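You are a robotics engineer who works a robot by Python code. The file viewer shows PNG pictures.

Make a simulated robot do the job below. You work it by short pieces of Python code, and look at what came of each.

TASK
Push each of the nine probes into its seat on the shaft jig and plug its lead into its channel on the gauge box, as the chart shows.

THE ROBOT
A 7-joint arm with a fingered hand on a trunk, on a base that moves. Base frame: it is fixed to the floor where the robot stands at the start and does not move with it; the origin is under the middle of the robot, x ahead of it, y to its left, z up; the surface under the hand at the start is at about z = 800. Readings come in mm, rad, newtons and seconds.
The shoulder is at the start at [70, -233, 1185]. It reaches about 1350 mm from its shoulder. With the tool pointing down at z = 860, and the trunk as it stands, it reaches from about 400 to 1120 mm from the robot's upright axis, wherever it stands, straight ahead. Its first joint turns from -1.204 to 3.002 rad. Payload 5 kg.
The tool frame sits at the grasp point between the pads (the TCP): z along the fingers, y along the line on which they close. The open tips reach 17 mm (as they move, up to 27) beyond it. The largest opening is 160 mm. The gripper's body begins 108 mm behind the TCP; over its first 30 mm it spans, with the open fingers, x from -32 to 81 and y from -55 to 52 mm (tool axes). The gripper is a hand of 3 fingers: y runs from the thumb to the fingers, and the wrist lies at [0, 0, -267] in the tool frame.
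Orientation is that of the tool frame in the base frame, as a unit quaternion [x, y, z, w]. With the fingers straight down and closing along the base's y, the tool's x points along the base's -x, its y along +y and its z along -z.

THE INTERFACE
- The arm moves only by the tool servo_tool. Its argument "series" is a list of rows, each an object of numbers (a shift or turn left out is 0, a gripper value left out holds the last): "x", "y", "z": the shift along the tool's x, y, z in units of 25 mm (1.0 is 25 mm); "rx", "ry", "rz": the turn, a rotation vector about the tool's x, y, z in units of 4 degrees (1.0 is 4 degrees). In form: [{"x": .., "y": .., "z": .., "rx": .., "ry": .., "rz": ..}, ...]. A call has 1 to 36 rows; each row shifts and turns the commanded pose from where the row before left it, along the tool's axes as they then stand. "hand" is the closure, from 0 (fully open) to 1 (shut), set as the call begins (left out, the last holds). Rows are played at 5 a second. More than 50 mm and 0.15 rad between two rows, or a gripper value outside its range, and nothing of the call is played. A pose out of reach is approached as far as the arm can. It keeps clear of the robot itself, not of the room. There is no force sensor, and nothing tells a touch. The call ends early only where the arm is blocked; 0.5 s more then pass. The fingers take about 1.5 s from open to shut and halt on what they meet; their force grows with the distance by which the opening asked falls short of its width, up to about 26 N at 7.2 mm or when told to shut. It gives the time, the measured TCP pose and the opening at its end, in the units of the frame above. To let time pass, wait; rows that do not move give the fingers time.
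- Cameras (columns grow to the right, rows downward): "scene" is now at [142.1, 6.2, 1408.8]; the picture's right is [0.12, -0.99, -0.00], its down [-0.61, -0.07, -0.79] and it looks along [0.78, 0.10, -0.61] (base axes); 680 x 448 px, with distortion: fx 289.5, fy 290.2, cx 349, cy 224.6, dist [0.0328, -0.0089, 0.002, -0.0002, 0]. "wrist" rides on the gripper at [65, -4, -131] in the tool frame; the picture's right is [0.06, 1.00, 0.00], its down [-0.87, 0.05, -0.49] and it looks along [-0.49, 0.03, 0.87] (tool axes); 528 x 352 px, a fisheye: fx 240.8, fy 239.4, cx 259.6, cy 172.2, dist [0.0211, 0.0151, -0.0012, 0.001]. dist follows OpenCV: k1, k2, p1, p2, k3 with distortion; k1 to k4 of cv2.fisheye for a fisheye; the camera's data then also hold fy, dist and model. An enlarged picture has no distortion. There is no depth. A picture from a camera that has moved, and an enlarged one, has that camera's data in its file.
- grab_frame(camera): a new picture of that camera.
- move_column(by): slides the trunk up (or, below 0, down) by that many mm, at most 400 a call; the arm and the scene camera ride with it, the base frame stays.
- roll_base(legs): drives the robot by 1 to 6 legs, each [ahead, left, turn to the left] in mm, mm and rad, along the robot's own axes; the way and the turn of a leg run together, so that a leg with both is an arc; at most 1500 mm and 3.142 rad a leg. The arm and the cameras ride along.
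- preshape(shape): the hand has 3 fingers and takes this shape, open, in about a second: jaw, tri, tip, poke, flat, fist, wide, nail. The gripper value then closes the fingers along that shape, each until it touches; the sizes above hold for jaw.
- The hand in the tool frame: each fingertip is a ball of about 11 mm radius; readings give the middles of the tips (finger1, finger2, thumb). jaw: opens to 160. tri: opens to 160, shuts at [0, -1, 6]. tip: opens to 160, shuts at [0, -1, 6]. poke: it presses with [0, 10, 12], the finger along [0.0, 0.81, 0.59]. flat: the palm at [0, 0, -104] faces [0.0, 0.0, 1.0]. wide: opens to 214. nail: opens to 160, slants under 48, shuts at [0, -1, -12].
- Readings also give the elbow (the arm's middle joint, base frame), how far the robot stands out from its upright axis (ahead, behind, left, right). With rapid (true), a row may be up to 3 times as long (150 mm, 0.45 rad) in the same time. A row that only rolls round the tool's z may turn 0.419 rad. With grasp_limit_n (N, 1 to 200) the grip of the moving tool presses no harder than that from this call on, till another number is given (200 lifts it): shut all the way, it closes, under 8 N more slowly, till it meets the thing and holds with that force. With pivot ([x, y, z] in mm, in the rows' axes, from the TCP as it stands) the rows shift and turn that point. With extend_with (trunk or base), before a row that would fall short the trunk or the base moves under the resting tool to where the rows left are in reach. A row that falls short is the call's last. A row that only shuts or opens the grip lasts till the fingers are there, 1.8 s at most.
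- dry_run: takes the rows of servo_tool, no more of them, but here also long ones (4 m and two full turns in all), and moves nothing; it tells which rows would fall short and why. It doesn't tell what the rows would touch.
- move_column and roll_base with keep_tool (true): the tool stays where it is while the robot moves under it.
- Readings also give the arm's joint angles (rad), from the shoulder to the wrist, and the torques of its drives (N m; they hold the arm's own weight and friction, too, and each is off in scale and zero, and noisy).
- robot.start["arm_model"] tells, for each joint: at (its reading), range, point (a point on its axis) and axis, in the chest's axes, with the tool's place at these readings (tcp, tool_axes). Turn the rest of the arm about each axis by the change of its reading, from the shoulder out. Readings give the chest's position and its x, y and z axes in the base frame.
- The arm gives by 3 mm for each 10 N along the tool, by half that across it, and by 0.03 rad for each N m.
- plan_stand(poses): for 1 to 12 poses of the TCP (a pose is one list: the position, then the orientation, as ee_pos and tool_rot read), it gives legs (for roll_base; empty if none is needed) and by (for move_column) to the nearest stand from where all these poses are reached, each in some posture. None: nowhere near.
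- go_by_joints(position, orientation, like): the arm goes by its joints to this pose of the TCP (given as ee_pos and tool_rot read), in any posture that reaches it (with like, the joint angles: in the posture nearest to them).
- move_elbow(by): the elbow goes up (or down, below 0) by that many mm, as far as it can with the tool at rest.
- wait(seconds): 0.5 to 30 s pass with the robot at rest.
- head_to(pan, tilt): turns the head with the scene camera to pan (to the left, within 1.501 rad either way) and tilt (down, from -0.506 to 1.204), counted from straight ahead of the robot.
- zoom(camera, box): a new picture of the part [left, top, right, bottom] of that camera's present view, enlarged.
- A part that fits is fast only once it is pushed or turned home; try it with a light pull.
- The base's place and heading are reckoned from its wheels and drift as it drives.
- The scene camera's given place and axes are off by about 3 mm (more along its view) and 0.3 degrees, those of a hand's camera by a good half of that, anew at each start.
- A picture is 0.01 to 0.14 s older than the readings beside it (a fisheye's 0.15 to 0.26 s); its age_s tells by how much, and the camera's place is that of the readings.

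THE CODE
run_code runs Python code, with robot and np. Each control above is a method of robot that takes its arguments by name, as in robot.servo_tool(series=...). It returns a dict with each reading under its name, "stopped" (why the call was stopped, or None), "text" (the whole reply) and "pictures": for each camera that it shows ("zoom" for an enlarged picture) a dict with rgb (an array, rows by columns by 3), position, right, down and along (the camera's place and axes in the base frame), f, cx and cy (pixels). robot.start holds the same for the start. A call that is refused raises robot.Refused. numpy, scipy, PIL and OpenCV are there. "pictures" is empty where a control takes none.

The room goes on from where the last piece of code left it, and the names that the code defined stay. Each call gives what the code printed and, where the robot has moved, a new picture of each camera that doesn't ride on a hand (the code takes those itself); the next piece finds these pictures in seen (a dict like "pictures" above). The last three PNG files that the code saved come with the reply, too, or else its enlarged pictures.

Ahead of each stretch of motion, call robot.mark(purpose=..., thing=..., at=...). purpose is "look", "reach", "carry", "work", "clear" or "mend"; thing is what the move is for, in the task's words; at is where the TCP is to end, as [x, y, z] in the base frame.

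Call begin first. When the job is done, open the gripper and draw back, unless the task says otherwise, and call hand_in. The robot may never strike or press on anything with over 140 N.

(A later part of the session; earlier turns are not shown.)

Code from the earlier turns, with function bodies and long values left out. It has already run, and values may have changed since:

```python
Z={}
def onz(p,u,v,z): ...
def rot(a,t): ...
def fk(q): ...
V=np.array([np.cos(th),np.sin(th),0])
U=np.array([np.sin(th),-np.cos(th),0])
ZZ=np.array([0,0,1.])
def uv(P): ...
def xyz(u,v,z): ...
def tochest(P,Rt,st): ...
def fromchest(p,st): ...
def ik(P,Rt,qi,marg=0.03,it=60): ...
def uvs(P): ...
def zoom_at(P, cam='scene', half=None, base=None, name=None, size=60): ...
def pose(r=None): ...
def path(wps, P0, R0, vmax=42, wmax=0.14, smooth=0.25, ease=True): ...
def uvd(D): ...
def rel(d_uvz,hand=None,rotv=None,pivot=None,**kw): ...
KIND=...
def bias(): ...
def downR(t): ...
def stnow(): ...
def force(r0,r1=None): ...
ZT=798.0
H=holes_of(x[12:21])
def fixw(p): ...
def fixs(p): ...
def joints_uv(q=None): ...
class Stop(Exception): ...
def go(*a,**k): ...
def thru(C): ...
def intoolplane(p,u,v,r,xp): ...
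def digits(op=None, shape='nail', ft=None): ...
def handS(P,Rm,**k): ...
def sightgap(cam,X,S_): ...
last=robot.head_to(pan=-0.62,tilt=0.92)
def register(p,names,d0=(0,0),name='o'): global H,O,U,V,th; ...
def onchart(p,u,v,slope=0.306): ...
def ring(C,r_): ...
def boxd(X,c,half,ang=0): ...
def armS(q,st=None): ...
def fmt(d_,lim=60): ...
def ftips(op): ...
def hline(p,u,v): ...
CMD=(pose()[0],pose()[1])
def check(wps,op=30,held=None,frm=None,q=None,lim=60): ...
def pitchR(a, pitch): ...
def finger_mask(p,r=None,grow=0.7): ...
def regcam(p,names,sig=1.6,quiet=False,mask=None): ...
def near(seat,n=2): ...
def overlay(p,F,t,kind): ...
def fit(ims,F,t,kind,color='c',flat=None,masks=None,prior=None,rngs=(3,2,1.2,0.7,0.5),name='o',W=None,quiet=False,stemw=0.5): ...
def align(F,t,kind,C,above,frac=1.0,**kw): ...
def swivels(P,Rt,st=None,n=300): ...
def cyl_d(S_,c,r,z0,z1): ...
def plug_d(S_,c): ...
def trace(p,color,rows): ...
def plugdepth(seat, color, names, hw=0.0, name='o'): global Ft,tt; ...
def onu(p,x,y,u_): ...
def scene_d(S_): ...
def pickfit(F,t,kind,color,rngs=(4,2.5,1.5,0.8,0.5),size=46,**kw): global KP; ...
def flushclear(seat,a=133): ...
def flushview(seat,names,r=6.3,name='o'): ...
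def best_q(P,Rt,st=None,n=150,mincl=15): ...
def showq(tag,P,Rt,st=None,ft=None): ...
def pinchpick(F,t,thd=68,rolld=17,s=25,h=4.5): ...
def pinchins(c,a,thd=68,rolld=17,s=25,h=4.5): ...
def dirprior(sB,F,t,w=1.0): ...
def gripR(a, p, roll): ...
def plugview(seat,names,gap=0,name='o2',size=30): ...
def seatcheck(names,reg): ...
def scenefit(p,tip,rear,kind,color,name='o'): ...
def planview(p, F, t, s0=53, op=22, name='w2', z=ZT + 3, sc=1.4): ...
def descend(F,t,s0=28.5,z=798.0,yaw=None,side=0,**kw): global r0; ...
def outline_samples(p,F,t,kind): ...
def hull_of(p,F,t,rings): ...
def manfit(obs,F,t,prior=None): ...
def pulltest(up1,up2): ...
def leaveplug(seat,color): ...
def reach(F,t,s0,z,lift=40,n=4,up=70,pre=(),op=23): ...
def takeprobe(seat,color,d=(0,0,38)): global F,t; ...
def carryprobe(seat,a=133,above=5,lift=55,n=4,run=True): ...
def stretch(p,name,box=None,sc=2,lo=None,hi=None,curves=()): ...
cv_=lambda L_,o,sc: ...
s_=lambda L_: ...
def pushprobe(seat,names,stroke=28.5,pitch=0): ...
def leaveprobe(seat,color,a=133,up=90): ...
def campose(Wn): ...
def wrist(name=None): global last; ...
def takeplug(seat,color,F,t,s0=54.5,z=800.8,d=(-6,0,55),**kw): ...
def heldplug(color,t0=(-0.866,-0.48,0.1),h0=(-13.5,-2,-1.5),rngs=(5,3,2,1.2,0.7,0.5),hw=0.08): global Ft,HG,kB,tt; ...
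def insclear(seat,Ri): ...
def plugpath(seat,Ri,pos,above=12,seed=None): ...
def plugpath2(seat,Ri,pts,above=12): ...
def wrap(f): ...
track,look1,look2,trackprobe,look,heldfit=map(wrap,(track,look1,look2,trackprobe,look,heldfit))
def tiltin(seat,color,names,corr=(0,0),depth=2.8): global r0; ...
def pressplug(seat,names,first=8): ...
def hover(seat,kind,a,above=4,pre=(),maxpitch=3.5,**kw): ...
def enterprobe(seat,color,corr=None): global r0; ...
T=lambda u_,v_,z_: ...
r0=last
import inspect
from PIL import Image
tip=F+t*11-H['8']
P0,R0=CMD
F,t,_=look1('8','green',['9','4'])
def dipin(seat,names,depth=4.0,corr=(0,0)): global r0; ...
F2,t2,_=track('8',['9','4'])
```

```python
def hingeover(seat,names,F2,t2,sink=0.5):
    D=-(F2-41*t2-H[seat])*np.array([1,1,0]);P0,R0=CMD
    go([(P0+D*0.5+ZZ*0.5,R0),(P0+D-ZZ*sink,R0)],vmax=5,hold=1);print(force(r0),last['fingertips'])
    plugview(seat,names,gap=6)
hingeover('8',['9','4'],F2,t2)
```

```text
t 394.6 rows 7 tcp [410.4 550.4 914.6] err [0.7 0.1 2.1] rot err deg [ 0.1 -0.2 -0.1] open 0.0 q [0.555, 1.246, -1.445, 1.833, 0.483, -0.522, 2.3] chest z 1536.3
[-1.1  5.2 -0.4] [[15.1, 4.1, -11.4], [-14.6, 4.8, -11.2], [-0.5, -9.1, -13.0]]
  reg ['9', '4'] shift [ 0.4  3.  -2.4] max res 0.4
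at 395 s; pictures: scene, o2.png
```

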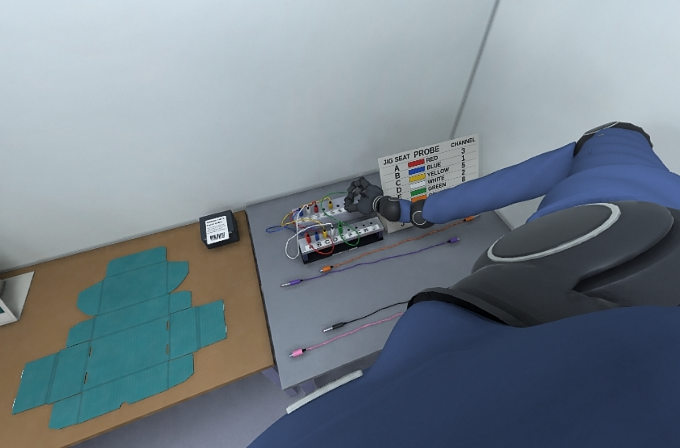

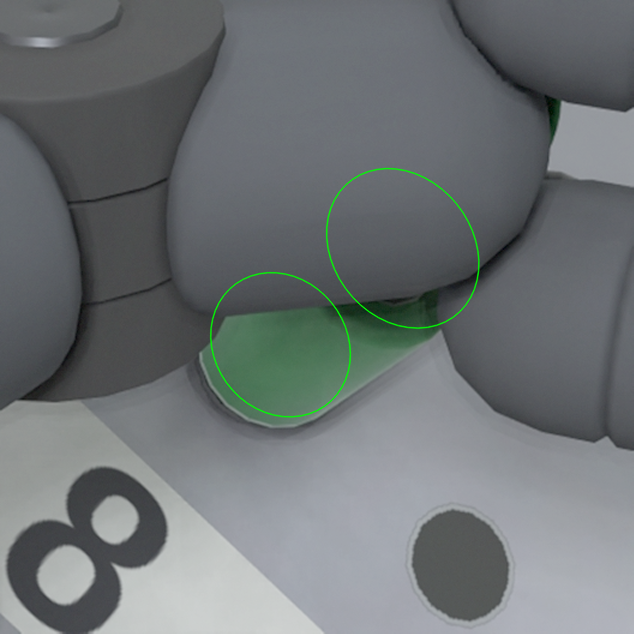

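```python
rel([0,1.5,-7],vmax=3,hold=0);f=force(r0);print(f,last['fingertips'])
for i in range(2):
    if f[2]<17:
        rel([0,0,-float(np.clip((21-f[2])/1.9,2.5,6))],vmax=3,hold=0);f=force(r0);print(f,last['fingertips'])
plugview('8',['9','4'])
```

```text
t 395.5 rows 4 tcp [410.4 552.2 911.5] err [0.7 0.3 6. ] rot err deg [ 0.1 -0.3 -0.1] open 0.0 q [0.552, 1.239, -1.445, 1.822, 0.483, -0.515, 2.302] chest z 1536.7
[-0.1  2.3  9.1] [[14.8, 5.6, -11.2], [-15.9, 6.2, -11.0], [-0.5, -9.1, -13.0]]
t 396.4 rows 4 tcp [410.5 552.  905.3] err [0.8 0.2 5.8] rot err deg [-0.  -0.2 -0.2] open 0.0 q [0.548, 1.232, -1.443, 1.812, 0.487, -0.513, 2.299] chest z 1536.6
[-0.4  3.9  8.6] [[14.8, 5.6, -11.2], [-15.9, 6.2, -11.0], [-0.5, -9.1, -13.0]]
t 397.7 rows 4 tcp [409.8 552.  902.3] err [0.2 0.1 8.8] rot err deg [ 0.1 -0.3 -0.3] open 0.0 q [0.545, 1.227, -1.442, 1.803, 0.489, -0.51, 2.3] chest z 1535.6
[-3.6  1.6 20. ] [[14.8, 5.6, -11.2], [-14.5, 7.4, -11.4], [-0.5, -7.9, -14.0]]
  reg ['9', '4'] shift [-0.1  0.7 -0.7] max res 0.1
at 398 s; pictures: scene, o2.png
```

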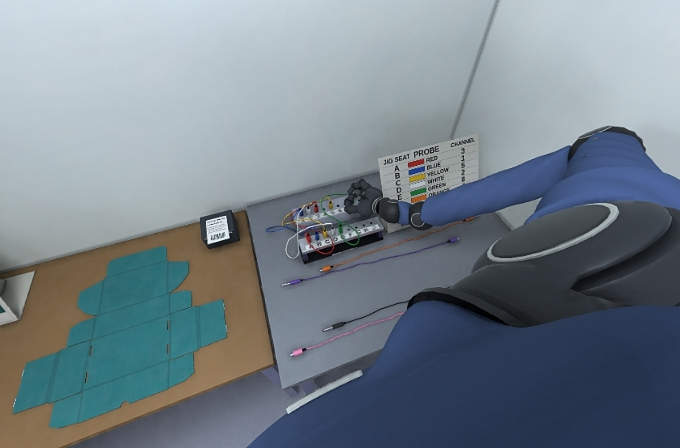

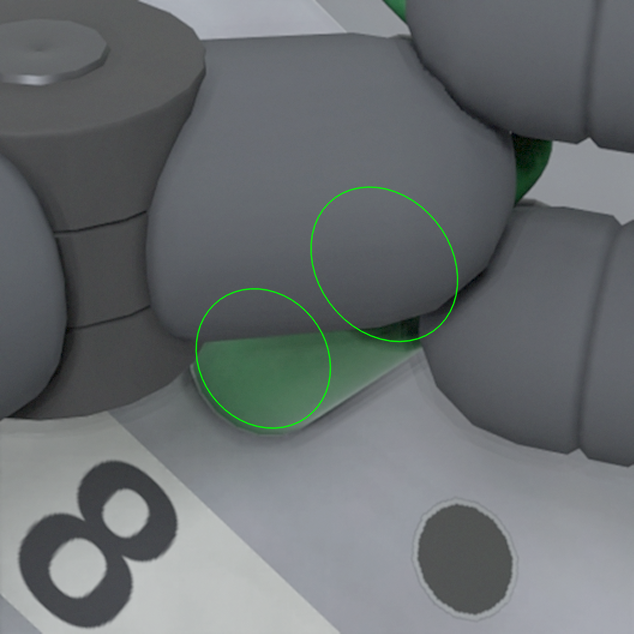

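```python
pulltest(10,4);plugview('8',['9','4'])
w=wrist();Image.fromarray(w['rgb']).resize((1056,704),Image.LANCZOS).save('w.png')
z=robot.zoom(camera='scene',box=[260,160,420,290])['pictures']['zoom']
Image.fromarray(z['rgb']).save('z.png')
```

```text
unloaded [-0.8  3.3  0.5] [410.5 552.8 903.5]
pull [-0.1  2.1 -2.5] [409.6 551.5 906.5]
  reg ['9', '4'] shift [ 0.4  3.4 -2.3] max res 0.2
at 400 s; pictures: scene, o2.png, w.png, z.png
```

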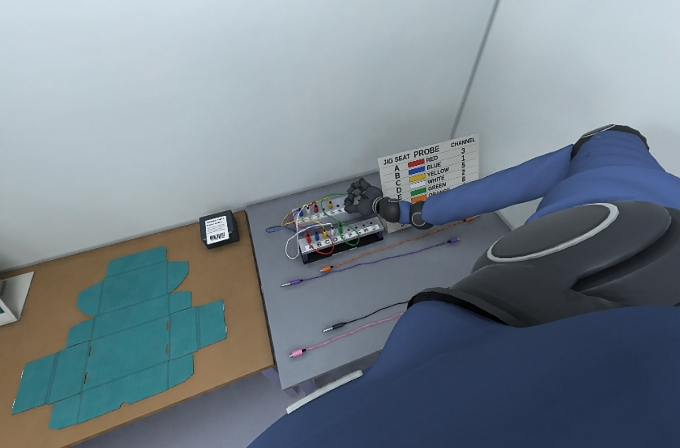

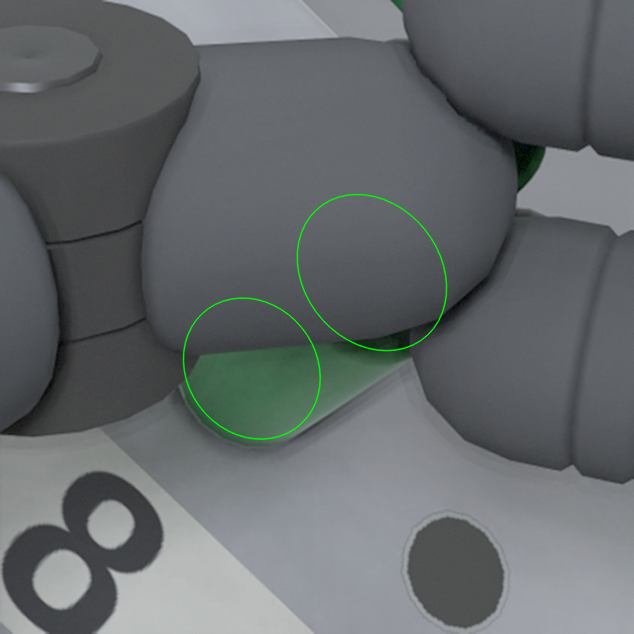

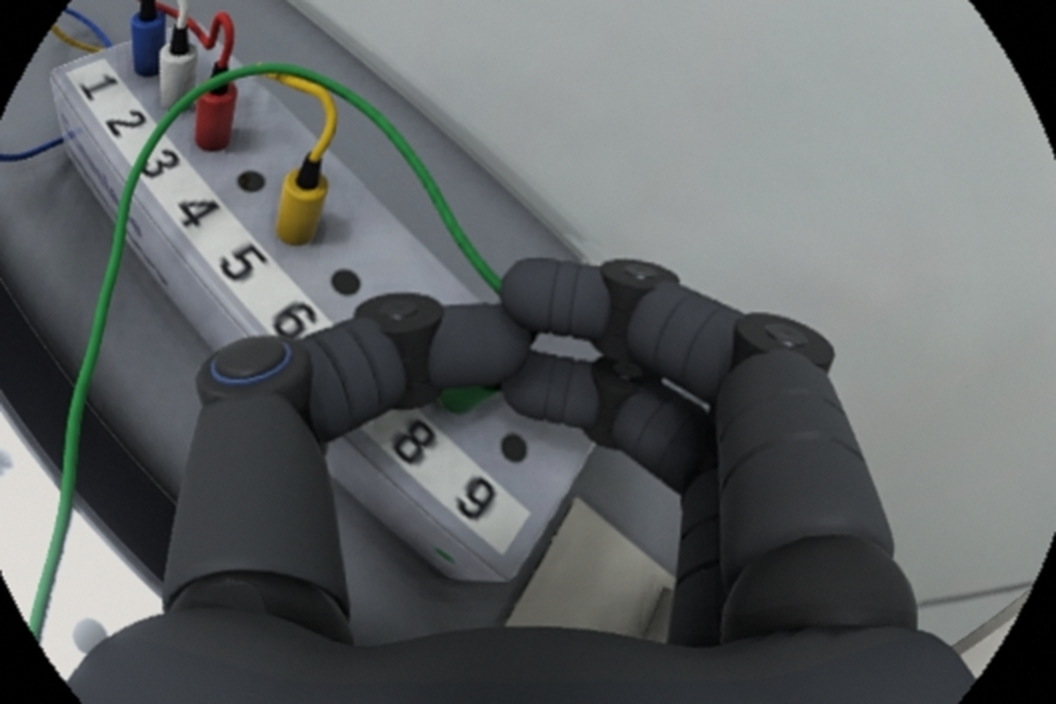

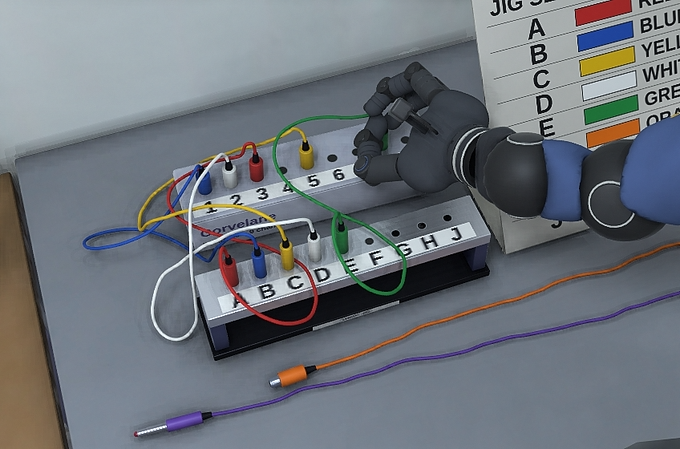

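```python
leaveplug('8','green')
w=wrist();Image.fromarray(w['rgb']).resize((1056,704),Image.LANCZOS).save('w.png')
z=robot.zoom(camera='scene',box=[260,160,420,290])['pictures']['zoom']
Image.fromarray(z['rgb']).save('z.png')
z2=robot.zoom(camera='scene',box=[400,180,520,270])['pictures']['zoom']
Image.fromarray(z2['rgb']).save('z2.png')
```

```text
t 400.7 open 21.5 [[15.1, 20.7, -11.4], [-15.4, 22.0, -11.4], [0.3, -23.0, -13.6]] tcp [410.8 553.  906.7] tq [22.38, 27.93, 16.15, 8.03, 2.92, 0.47, 0.46] None
t 402.2 rows 6 tcp [423.3 505.2 985.9] err [ 1.1  0.2 -0.5] rot err deg [-0.1 -0.2 -0.1] open 21.5 q [0.522, 1.379, -1.403, 2.023, 0.485, -0.578, 2.283] chest z 1536.6
at 402 s; pictures: scene, w.png, z.png, z2.png
```

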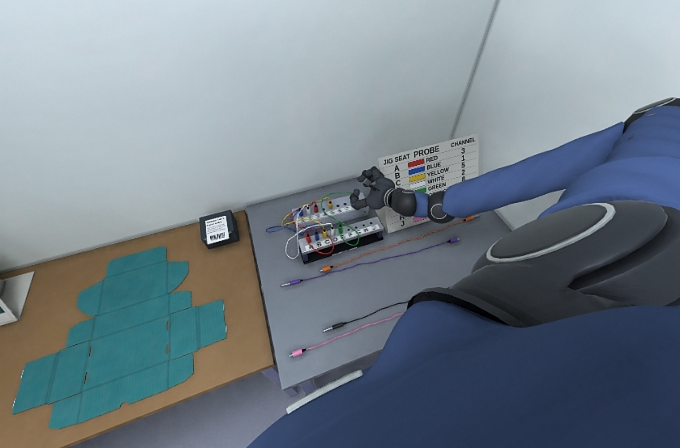

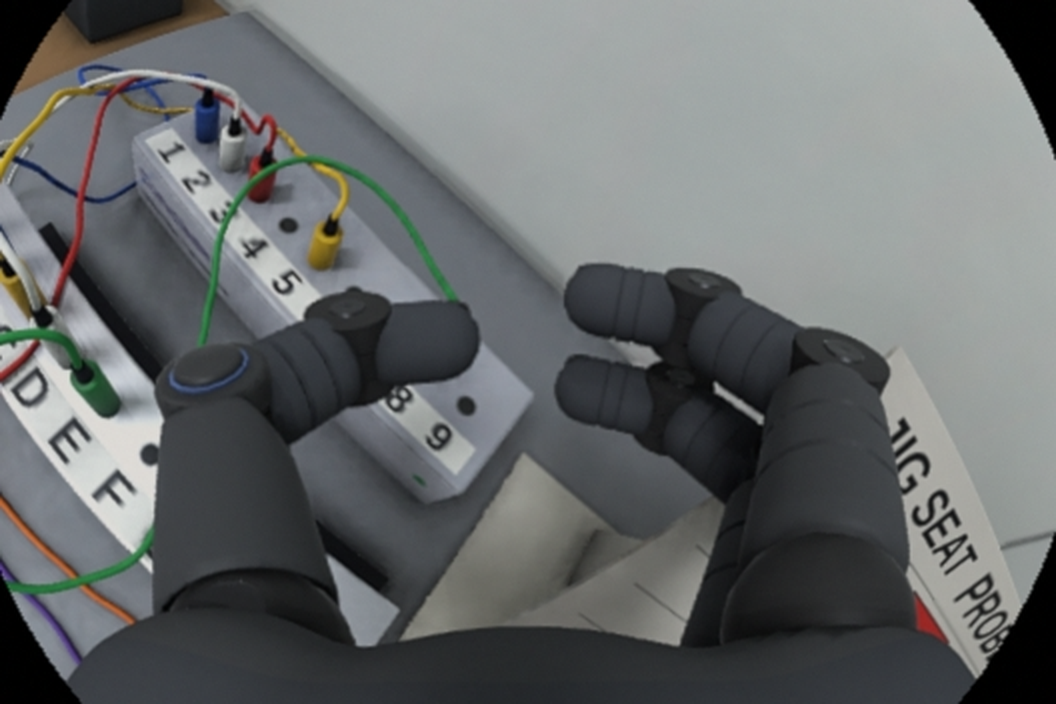

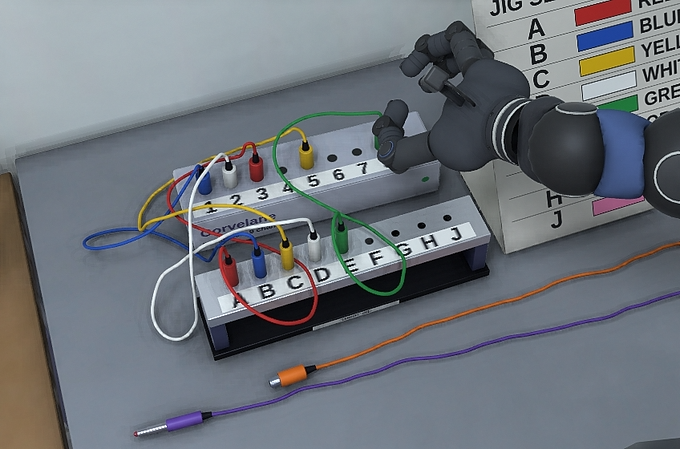

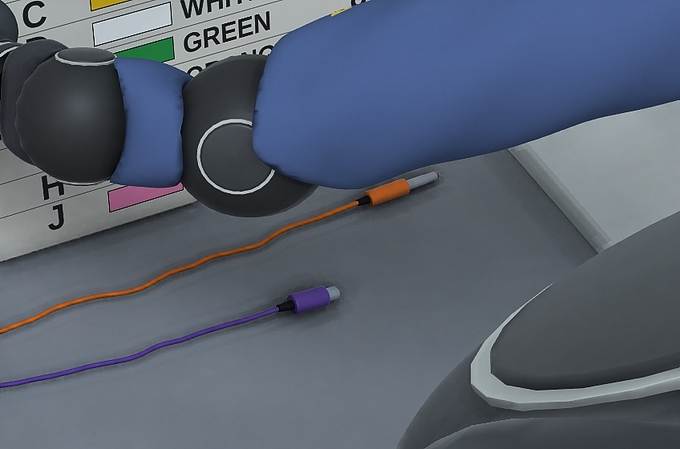

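```python
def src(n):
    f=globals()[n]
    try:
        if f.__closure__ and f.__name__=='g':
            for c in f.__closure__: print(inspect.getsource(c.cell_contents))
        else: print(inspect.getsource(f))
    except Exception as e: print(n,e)
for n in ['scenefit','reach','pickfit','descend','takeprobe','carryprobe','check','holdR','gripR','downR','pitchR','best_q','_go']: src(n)
```

```text
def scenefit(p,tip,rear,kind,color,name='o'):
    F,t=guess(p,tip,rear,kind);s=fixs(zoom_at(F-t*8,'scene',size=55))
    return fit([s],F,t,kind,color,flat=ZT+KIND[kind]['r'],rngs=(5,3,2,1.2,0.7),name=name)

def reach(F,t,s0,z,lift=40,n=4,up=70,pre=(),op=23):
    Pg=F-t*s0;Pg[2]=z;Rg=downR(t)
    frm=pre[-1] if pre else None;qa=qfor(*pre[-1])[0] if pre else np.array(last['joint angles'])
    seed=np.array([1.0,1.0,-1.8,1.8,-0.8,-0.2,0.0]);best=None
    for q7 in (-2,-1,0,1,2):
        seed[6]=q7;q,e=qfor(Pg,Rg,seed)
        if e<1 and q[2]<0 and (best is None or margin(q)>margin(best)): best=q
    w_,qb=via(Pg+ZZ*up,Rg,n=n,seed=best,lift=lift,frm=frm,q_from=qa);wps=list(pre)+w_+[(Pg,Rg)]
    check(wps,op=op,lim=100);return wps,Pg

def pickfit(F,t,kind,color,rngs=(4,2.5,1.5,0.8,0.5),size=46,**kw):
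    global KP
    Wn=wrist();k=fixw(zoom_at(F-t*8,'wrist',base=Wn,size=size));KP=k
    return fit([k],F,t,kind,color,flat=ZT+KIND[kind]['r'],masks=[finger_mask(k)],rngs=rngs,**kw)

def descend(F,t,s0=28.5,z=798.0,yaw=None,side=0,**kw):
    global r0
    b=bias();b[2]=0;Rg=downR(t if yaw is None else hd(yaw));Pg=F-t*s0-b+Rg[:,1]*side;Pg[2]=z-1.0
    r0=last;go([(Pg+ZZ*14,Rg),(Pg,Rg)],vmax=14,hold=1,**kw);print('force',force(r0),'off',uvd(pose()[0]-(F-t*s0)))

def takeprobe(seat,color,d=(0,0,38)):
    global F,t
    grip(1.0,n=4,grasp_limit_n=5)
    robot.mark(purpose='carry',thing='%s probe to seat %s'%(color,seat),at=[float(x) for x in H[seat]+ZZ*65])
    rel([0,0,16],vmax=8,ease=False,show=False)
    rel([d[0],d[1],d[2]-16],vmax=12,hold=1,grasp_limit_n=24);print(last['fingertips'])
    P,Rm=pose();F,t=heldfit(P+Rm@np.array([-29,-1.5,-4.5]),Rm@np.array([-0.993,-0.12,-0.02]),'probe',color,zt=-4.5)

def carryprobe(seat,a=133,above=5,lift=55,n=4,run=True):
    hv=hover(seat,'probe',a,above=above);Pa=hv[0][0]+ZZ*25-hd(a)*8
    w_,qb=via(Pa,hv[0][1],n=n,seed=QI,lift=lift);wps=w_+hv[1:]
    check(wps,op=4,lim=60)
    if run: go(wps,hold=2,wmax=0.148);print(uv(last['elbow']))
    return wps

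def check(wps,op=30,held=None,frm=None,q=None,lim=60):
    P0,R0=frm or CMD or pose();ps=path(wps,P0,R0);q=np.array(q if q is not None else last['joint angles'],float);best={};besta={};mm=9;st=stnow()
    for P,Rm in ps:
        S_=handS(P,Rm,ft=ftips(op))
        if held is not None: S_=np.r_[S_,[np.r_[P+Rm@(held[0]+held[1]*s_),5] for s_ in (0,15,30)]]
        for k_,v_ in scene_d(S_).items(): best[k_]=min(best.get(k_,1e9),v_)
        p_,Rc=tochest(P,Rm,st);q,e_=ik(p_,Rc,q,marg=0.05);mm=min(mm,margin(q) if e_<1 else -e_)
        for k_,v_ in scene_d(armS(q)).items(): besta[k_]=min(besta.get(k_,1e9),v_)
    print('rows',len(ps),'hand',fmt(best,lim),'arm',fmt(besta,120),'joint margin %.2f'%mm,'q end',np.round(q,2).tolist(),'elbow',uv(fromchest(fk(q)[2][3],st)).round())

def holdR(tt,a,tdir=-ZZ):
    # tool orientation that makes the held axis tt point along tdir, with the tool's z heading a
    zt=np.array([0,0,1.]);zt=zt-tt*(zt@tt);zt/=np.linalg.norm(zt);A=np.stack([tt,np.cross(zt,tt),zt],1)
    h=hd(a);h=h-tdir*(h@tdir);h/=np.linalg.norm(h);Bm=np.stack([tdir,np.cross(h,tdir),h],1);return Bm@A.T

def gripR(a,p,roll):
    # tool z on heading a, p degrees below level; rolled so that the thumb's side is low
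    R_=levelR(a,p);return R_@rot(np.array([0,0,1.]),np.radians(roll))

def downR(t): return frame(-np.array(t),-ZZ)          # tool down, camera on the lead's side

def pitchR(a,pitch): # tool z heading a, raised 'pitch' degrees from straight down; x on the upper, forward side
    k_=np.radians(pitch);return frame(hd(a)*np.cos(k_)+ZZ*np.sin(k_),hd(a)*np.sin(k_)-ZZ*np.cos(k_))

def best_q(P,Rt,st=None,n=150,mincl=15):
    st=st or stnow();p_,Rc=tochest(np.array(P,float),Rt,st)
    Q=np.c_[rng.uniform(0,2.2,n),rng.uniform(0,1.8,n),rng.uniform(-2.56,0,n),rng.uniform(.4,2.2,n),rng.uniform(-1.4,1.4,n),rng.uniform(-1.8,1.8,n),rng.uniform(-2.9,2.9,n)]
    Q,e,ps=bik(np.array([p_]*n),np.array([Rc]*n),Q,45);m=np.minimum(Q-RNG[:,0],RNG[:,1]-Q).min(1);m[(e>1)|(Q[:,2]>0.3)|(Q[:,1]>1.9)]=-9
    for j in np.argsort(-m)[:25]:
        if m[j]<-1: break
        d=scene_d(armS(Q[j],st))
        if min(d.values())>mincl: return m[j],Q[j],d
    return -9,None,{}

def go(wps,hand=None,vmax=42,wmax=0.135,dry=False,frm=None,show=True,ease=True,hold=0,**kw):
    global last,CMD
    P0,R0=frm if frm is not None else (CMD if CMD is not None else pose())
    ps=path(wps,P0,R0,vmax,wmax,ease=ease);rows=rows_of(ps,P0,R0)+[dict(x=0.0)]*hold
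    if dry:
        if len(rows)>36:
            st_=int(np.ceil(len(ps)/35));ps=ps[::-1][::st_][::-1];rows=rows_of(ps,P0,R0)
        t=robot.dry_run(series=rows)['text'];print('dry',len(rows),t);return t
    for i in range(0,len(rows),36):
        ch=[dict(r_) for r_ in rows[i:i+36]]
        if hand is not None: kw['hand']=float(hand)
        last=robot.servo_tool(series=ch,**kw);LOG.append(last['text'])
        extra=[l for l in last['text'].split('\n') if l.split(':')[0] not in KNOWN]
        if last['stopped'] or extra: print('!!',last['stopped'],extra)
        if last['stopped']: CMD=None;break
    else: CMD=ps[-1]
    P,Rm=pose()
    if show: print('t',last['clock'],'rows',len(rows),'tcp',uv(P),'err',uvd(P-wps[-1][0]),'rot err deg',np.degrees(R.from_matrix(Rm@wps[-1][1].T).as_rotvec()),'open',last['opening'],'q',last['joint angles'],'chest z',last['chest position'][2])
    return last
at 402 s; pictures: none, as the robot has not moved
```

```python
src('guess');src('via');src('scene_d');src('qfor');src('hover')
print(KIND)
F,t=scenefit(fixs(z2),(437,177),(370,197),'probe','orange')
print(uv(F),uvd(t*100))
```

```text
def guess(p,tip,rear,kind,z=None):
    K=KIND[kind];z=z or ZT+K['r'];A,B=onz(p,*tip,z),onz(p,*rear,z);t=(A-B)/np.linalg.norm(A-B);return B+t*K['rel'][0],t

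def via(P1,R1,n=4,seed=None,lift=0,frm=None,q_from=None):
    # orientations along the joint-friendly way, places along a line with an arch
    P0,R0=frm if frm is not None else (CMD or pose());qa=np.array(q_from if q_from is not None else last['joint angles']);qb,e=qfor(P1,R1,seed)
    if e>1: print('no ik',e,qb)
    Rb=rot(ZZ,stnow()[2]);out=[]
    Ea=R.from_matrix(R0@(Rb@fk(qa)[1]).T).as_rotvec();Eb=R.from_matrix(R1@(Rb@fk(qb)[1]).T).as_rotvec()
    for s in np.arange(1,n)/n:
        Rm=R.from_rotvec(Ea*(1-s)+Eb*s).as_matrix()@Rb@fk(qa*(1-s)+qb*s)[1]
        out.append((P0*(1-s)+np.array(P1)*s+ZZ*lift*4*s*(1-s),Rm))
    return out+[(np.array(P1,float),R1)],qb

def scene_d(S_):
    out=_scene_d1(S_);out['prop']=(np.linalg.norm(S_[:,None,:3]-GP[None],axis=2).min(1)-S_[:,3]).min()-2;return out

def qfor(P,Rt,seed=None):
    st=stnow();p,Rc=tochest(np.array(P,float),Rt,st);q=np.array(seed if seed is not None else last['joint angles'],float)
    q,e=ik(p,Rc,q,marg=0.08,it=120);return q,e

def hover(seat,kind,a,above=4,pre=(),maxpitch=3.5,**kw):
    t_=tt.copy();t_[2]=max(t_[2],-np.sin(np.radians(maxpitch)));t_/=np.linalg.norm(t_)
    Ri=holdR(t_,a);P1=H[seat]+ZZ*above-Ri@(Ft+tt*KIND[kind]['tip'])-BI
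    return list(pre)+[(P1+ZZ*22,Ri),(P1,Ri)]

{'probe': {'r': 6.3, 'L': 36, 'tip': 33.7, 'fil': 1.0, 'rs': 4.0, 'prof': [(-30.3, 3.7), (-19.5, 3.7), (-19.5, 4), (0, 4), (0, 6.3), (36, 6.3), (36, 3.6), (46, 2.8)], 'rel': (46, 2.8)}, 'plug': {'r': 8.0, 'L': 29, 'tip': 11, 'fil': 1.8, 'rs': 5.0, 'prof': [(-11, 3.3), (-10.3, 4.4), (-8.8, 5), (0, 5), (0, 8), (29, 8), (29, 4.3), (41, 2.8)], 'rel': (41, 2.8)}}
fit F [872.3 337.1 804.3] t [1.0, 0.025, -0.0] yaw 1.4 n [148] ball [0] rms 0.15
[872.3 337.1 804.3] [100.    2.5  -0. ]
at 402 s; pictures: o.png
```

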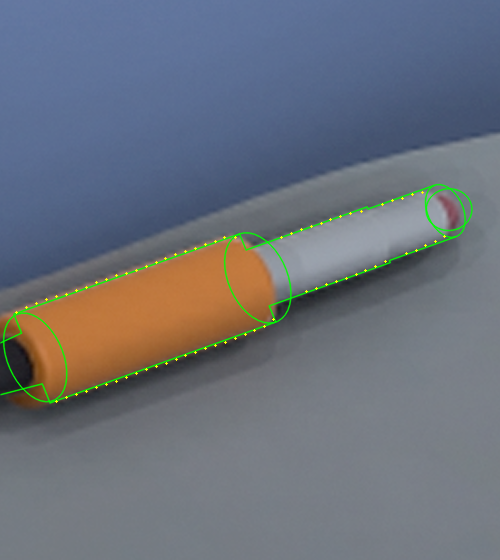

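```python
P0,R0=CMD
pre=[(xyz(440,420,1020),R0)]
wps,Pg=reach(F,t,29,842,lift=40,up=70,pre=pre)
for w in wps: print(uv(w[0]),uvd(w[1][:,2]*100))
go(wps,dry=True,wmax=0.148);
print(best_q(Pg,downR(t)))
```

```text
rows 17 hand {'table': 45, 'side': 87, 'jig': 92, 'chart': 20, 'probes': 74, 'plugs': 100, 'prop': 45} arm {'side': 54, 'prop': 120} joint margin 0.35 q end [0.41, 1.51, -1.14, 1.42, -0.84, 0.04, 1.72] elbow [ 846.   15. 1483.]
[ 440.  420. 1020.] [-22.9  85.3 -46.9]
[ 540.8  399.1 1023. ] [-25.9  72.5 -63.8]
[ 641.6  378.2 1006. ] [-18.2  53.8 -82.3]
[742.5 357.3 969. ] [ -6.3  29.1 -95.5]
[843.3 336.4 912. ] [   0.    0. -100.]
[843.3 336.4 842. ] [   0.    0. -100.]
dry 17 every row is in reach
fingertips at the last pose, as now bent (base frame): [[962.0, -371.0, 854.0], [969.0, -400.0, 854.0], [922.0, -394.0, 854.0]]
(np.float64(0.6725187968974552), array([ 1. ,  1.5, -1.8,  1.4, -0.8,  0.1,  1.8]), {'table': np.float64(260.7119396187645), 'wall': np.float64(353.9652250922155), 'side': np.float64(74.88692175271376), 'box': np.float64(425.68748824631393), 'jig': np.float64(386.7572364266336), 'chart': np.float64(147.53989596406063), 'black': np.float64(890.0258905551998), 'probes': np.float64(506.38026901326816), 'plugs': np.float64(465.3149287030478), 'prop': np.float64(119.75621852512577)})
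at 402 s; pictures: scene
```

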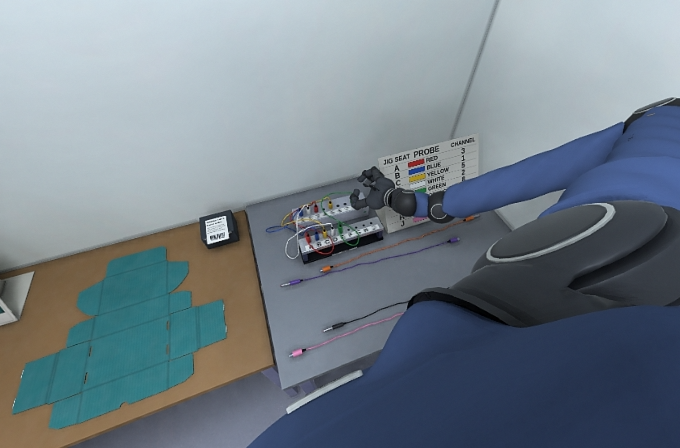

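```python
def prof(wps,op=23,keys=('chart','side','probes','jig','plugs','prop'),frm=None,q=None):
    P0,R0=frm or CMD;ps=path(wps,P0,R0);q=np.array(q if q is not None else last['joint angles'],float);st=stnow()
    for P,Rm in ps:
        d=scene_d(handS(P,Rm,ft=ftips(op)));p_,Rc=tochest(P,Rm,st);q,e_=ik(p_,Rc,q,marg=0.05);a=scene_d(armS(q))
        print(uv(P).round(),{k:int(d[k]) for k in keys if d[k]<80},'arm',{k:int(v) for k,v in a.items() if v<100},uv(fromchest(fk(q)[2][3],st)).round(),np.round(q,2))
pre=[(xyz(420,410,1030),R0)]
wps,Pg=reach(F,t,29,842,lift=40,up=70,pre=pre)
prof(wps)
print(uv(last['elbow']))
```

```text
rows 18 hand {'table': 45, 'side': 87, 'jig': 93, 'chart': 20, 'probes': 72, 'prop': 46} arm {'side': 54, 'prop': 120} joint margin 0.30 q end [0.41, 1.51, -1.14, 1.42, -0.84, 0.04, 1.72] elbow [ 846.   15. 1483.]
[422. 493. 992.] {'chart': 29, 'probes': 72} arm {'side': 92} [ 826.   42. 1422.] [ 0.5  1.4 -1.4  2.   0.5 -0.6  2.3]
[ 421.  459. 1007.] {'chart': 52} arm {'side': 84} [ 834.   30. 1438.] [ 0.5  1.4 -1.4  2.1  0.6 -0.6  2.2]
[ 422.  425. 1023.] {} arm {'side': 76} [ 842.   18. 1456.] [ 0.5  1.5 -1.4  2.2  0.6 -0.6  2.2]
[ 441.  407. 1030.] {} arm {'side': 67} [ 851.    4. 1487.] [ 0.4  1.5 -1.5  2.2  0.6 -0.6  2.2]
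[ 472.  401. 1030.] {} arm {'side': 60} [ 858.  -12. 1524.] [ 0.5  1.6 -1.4  2.2  0.5 -0.5  2.1]
[ 504.  395. 1030.] {} arm {'side': 56} [ 862.  -27. 1555.] [ 0.5  1.7 -1.4  2.2  0.4 -0.4  2.1]
[ 537.  390. 1028.] {'prop': 76} arm {'side': 54} [ 863.  -40. 1582.] [ 0.5  1.7 -1.4  2.2  0.2 -0.4  2.1]
[ 573.  383. 1022.] {'prop': 71} arm {'side': 54} [ 864.  -50. 1603.] [ 0.5  1.8 -1.4  2.1  0.1 -0.3  2.1]
[ 610.  377. 1015.] {'prop': 75} arm {'side': 54} [ 863.  -56. 1617.] [ 0.5  1.8 -1.4  2.1 -0.  -0.2  2. ]
[ 646.  371. 1005.] {} arm {'side': 55} [ 862.  -57. 1624.] [ 0.5  1.8 -1.3  2.  -0.2 -0.2  2. ]
[684. 364. 992.] {} arm {'side': 56} [ 862.  -54. 1622.] [ 0.5  1.8 -1.3  2.  -0.3 -0.1  2. ]
[721. 358. 978.] {} arm {'side': 56} [ 862.  -47. 1614.] [ 0.5  1.8 -1.2  1.9 -0.4 -0.1  1.9]
[757. 351. 961.] {'chart': 76} arm {'side': 56} [ 861.  -37. 1599.] [ 0.4  1.7 -1.2  1.8 -0.6 -0.1  1.9]
[791. 345. 941.] {'chart': 68, 'prop': 62} arm {'side': 57} [ 860.  -25. 1576.] [ 0.4  1.7 -1.1  1.7 -0.7  0.   1.9]
[825. 340. 921.] {'chart': 59, 'prop': 45} arm {'side': 60} [ 857.  -11. 1548.] [ 0.4  1.6 -1.1  1.6 -0.8  0.1  1.8]
[842. 337. 891.] {'chart': 44, 'prop': 53} arm {'side': 65} [ 853.    3. 1518.] [ 0.4  1.6 -1.1  1.5 -0.9  0.1  1.8]
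[843. 336. 855.] {'chart': 27, 'prop': 64} arm {'side': 69} [ 848.   12. 1493.] [ 0.4  1.5 -1.1  1.4 -0.8  0.1  1.7]
[843. 336. 842.] {'chart': 20, 'prop': 68} arm {'side': 71} [ 846.   15. 1483.] [ 0.4  1.5 -1.1  1.4 -0.8  0.   1.7]
[ 819.5   41.5 1418.2]
at 402 s; pictures: none, as the robot has not moved
```

```python
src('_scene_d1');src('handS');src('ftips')
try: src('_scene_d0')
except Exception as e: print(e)
Rg=downR(t)
for z in (842,820,798):
    P=Pg.copy();P[2]=z
    S_=handS(P,Rg,ft=ftips(23));ds=[scene_d(S_[i:i+1])['chart'] for i in range(len(S_))];i=np.argmin(ds)
    print(z,ds[i],uv(S_[i,:3]),S_[i,3],(Rg.T@(S_[i,:3]-P)).round())
z3=robot.zoom(camera='scene',box=[440,170,520,240])['pictures']['zoom']
Image.fromarray(z3['rgb']).save('z3.png')
```

```text
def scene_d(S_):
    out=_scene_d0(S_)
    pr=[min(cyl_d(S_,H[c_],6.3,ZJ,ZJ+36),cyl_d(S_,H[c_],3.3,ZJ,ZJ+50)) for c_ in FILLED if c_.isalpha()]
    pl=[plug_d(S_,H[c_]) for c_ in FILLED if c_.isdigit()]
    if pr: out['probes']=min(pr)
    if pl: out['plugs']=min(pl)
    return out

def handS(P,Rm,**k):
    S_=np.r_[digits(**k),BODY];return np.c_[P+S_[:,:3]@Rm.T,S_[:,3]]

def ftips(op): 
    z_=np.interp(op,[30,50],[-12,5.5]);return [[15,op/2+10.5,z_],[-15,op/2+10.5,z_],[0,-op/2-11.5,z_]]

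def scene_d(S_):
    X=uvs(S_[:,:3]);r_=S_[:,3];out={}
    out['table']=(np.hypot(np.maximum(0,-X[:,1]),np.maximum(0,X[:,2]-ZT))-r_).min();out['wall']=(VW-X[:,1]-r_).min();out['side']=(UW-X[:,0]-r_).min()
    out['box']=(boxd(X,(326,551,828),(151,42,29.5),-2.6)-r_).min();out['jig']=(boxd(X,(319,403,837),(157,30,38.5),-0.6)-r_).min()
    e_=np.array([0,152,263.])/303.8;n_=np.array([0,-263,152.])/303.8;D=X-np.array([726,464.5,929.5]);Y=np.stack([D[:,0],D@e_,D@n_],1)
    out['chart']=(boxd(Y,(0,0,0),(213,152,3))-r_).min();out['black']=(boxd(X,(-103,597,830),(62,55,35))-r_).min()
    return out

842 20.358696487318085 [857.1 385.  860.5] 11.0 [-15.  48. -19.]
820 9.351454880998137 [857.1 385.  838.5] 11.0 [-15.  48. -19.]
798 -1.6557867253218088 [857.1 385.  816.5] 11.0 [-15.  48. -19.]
at 402 s; pictures: z3.png
```

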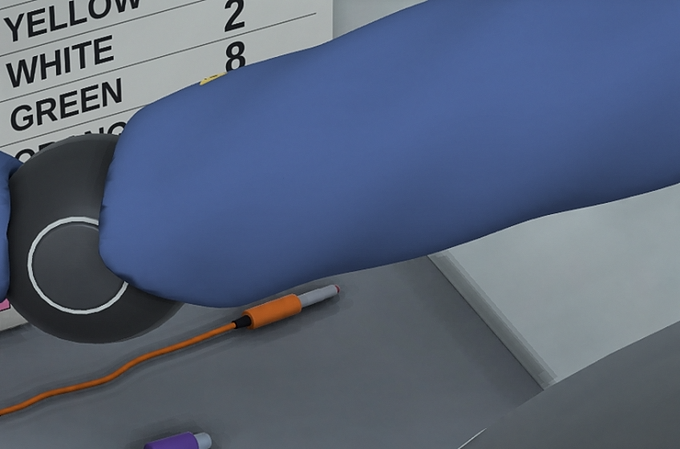

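```python
p=fixs(z2)
for px in [(0,262),(100,232),(195,203)]: print(uv(onz(p,*px,ZT)))
print(list(Z.keys()))
s0=robot.start['pictures']['scene'];Image.fromarray(s0['rgb']).resize((1360,896),Image.LANCZOS).save('s0.png')
z4=robot.zoom(camera='scene',box=[365,200,425,245])['pictures']['zoom']
Image.fromarray(z4['rgb']).save('z4.png')
```

```text
[526. 390. 798.]
[615.2 388.2 798. ]
[702.7 386.8 798. ]
['a', 'b', 'c', 'd', 'e', 'f', 'w1', 'w2', 'w3', 'h1', 'h2', 'h3', 'h4', 'h5', 'h6', 'fl', 'cn', 'f1', 'f2', 'f3', 'g1', 'g2', 'g3', 'k1', 'k2', 'k3', 'w', 's', 'k4', 'k5', 'k6', 'g4', 'k7', 'k8', 'k9', 'k10', 's10', 'k11', 'pp', 'pg', 'n1', 'n2', 'k', 'k2_', 'kA', 'sA', 'kB', 'lw', 'sB', 'arm', 'ch', 'ls']
at 402 s; pictures: s0.png, z4.png
```

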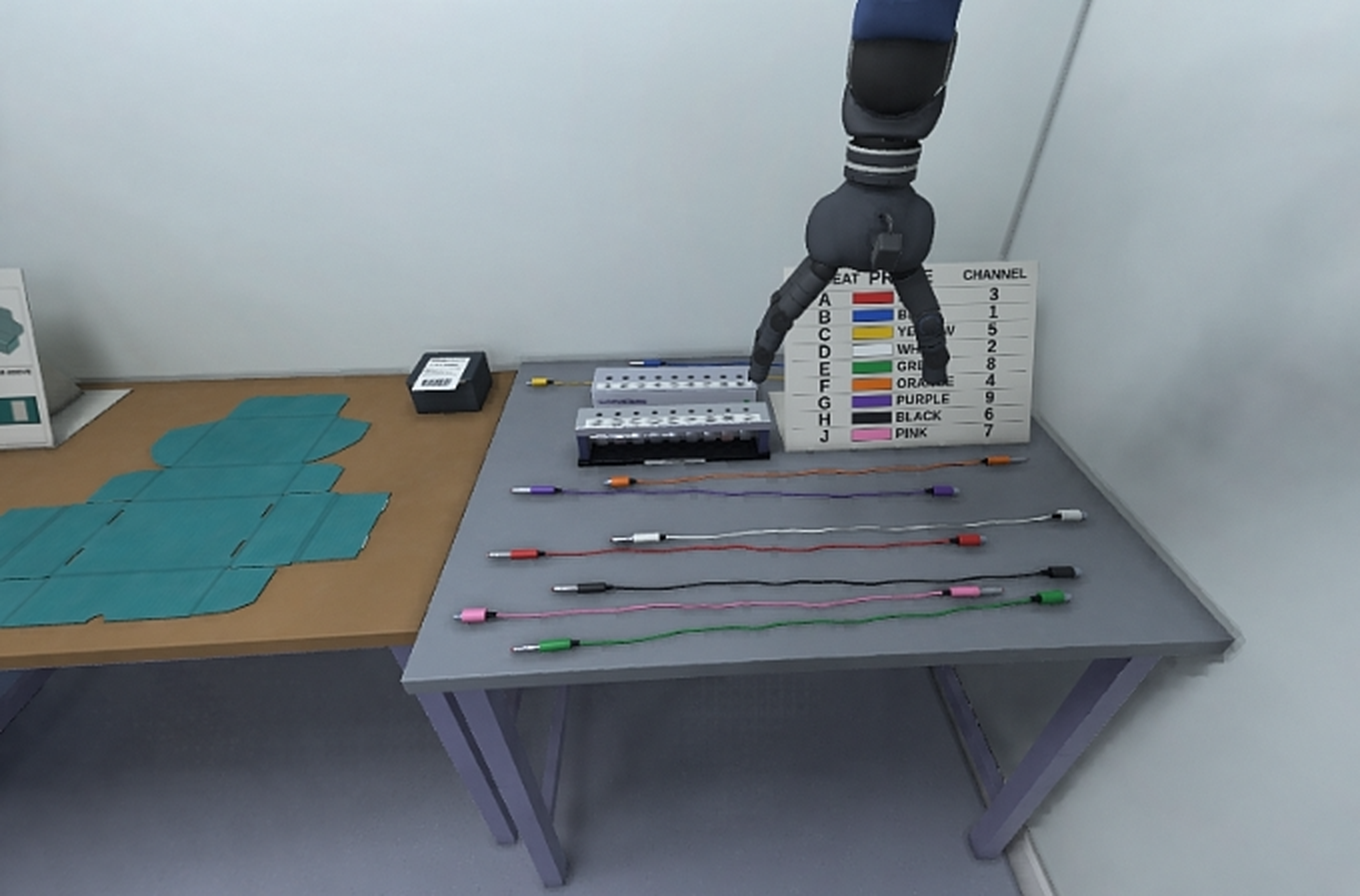

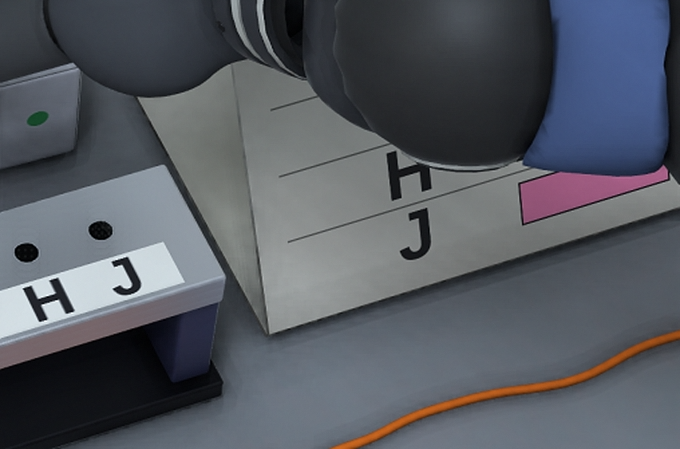

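```python
def leanR(t,deg): return rot(U,np.radians(deg))@downR(t)
print(uvd(leanR(t,3)[:,2]*100))
Rg=leanR(t,3)
wps[-2]=(wps[-2][0]-V*6,Rg);wps[-1]=(wps[-1][0]-V*2,Rg)
robot.mark(purpose='reach',thing='orange probe',at=[float(x) for x in (Pg[0],Pg[1],799)])
go(wps,hand=0.88,hold=1,wmax=0.148);print(uv(last['elbow']),last['fingertips'])
F,t=pickfit(F,t,'probe','orange')
w=wrist();Image.fromarray(w['rgb']).resize((1056,704),Image.LANCZOS).save('w.png')
```

```text
[  0.    5.2 -99.9]
t 406.3 rows 18 tcp [844.2 335.4 842.3] err [0.9 1.  0.3] rot err deg [ 0.1 -0.2 -0.1] open 18.8 q [0.419, 1.555, -1.192, 1.489, -0.738, 0.024, 1.758] chest z 1537.1
[ 850.9   -0.6 1502.7] [[15.0, 19.8, -11.9], [-15.7, 19.3, -11.7], [0.1, -22.3, -13.1]]
fit F [869.4 338.8 804.3] t [1.0, 0.021, -0.0] yaw 1.2 n [148] ball [0] rms 0.05
at 406 s; pictures: scene, o.png, w.png
```

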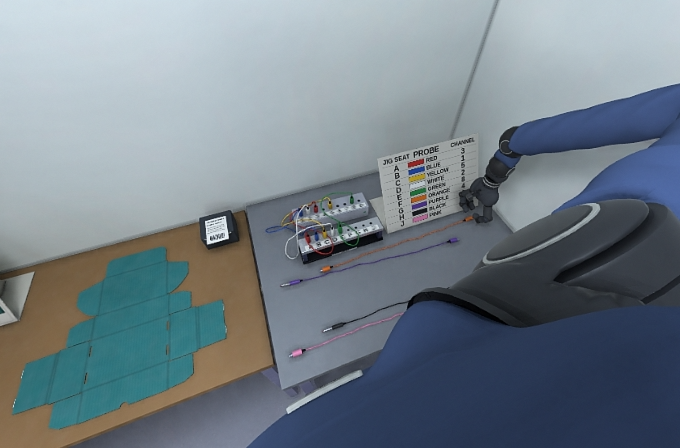

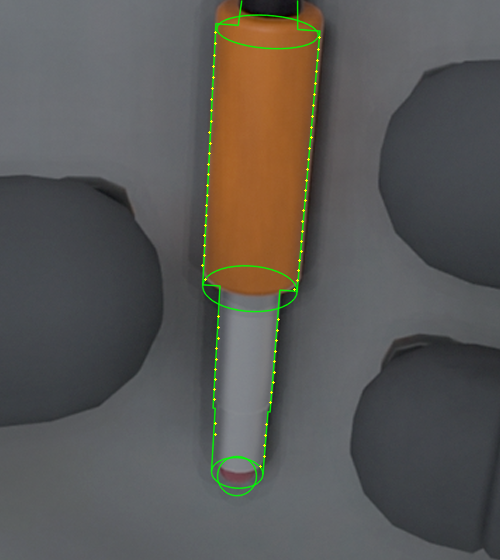

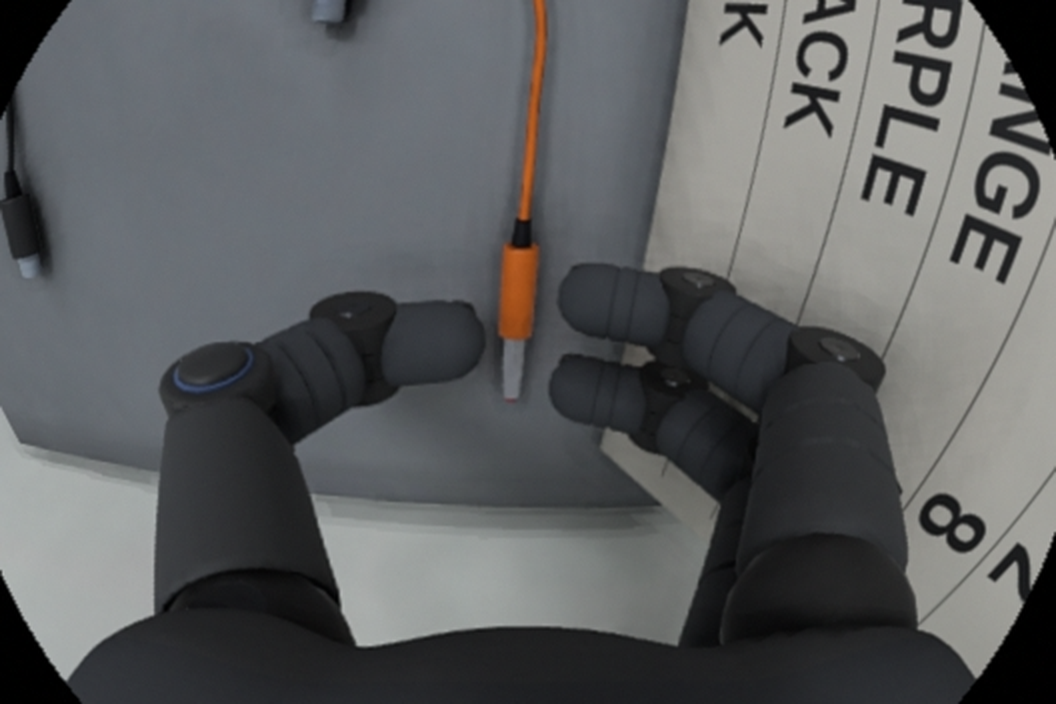

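```python
k=fixw(zoom_at(xyz(835,375,798),'wrist',base=w,size=55));Image.fromarray(k['rgb']).save('k.png');print(k['rgb'].shape)
ww=fixw(w) 
for px in [(689,0),(665,160),(645,262),(601,440)]:
    try: print(uv(onz(ww,px[0]/2,px[1]/2,ZT)))
    except Exception as e: print(e)
F=F-t*2.0
def chartd(P,Rm,v0=384.):
    S_=handS(P,Rm,ft=last['fingertips']);X=uvs(S_[:,:3]);return ((v0-X[:,1])*0.866+(X[:,2]-ZT)*0.5-S_[:,3]).min()
for dv,z in [(0,812),(-1,804),(-3,798.6)]:
    P=F-t*28.5+V*dv;P[2]=z;print(dv,z,chartd(P,leanR(t,3)))
```

```text
(528, 528, 3)
[734.1 388.7 798. ]
[794.6 388.4 798. ]
[835.7 387.8 798. ]
[927.2 385.9 798. ]
0 812 7.465138067276751
-1 804 4.331138067276752
-3 798.6 3.363138067276765
at 406 s; pictures: k.png
```

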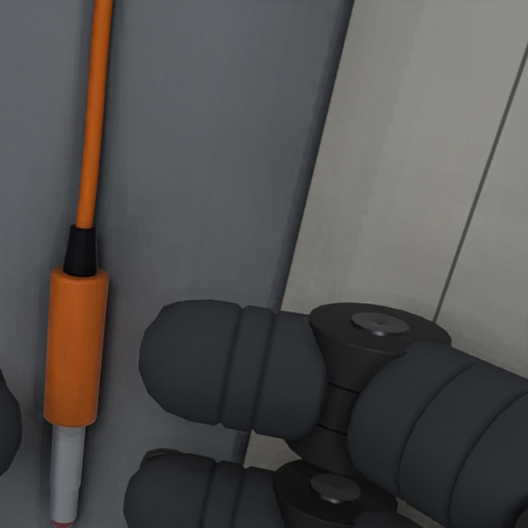

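```python
b=bias();b[2]=0;Rg=leanR(t,3);print(uvd(b))
def at(dv,z):
    P=F-t*28.5+V*dv-b;P[2]=z;return (P,Rg)
r0=last
go([at(0.5,812),at(-0.3,804),at(-1.3,798.0)],vmax=12,hold=1);print('force',force(r0),'off',uvd(pose()[0]-(F-t*28.5)))
w=wrist();k=fixw(zoom_at(F-t*25+V*15,'wrist',base=w,size=55));Image.fromarray(k['rgb']).save('k.png')
```

```text
[0.5 1.3 0. ]
t 407.9 rows 7 tcp [839.8 335.3 799.8] err [ 1.4 -0.2  1.8] rot err deg [ 0.1 -0.2  0.1] open 19.2 q [0.396, 1.492, -1.201, 1.428, -0.707, 0.014, 1.742] chest z 1536.9
force [-0.7 -0.5  4.2] off [ 0.9 -2.8 -4.5]
at 408 s; pictures: scene, k.png
```

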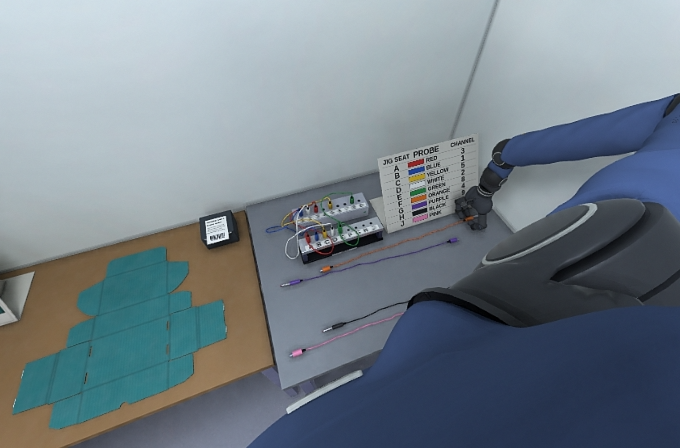

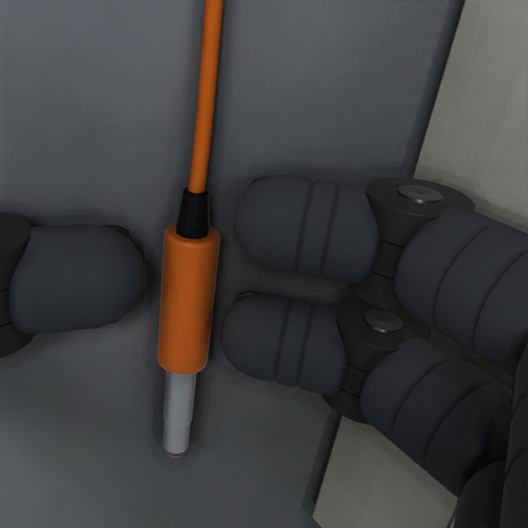

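```python
takeprobe('F','orange',d=(-8,-8,38))
```

```text
t 409.3 open 7.9 [[15.0, 13.0, -11.7], [-15.4, 13.0, -11.4], [-0.5, -15.8, -13.9]] tcp [839.6 335.7 798.3] tq [13.31, 41.83, 13.61, 0.21, 0.45, 0.19, 0.42] None
t 411.4 rows 5 tcp [831.7 328.1 834.6] err [ 1.3  0.5 -1.4] rot err deg [ 0.  -0.3  0.2] open 2.9 q [0.398, 1.557, -1.187, 1.518, -0.723, 0.003, 1.778] chest z 1536.9
[[14.6, 10.8, -12.9], [-15.3, 12.0, -12.4], [0.2, -14.3, -14.2]]
fit F [862.2 328.  842.1] t [0.995, -0.066, 0.069] yaw -3.8 n [118] ball [15] rms 0.17
in tool: F [-29.2  -1.8  -6.9] t [-0.993, -0.089, -0.073] roll -5.1 tilt -4.2 dist [('12.7', 's 44.2'), ('14.2', 's 14.6'), ('17.7', 's 27.6')]
at 411 s; pictures: scene, o.png
```

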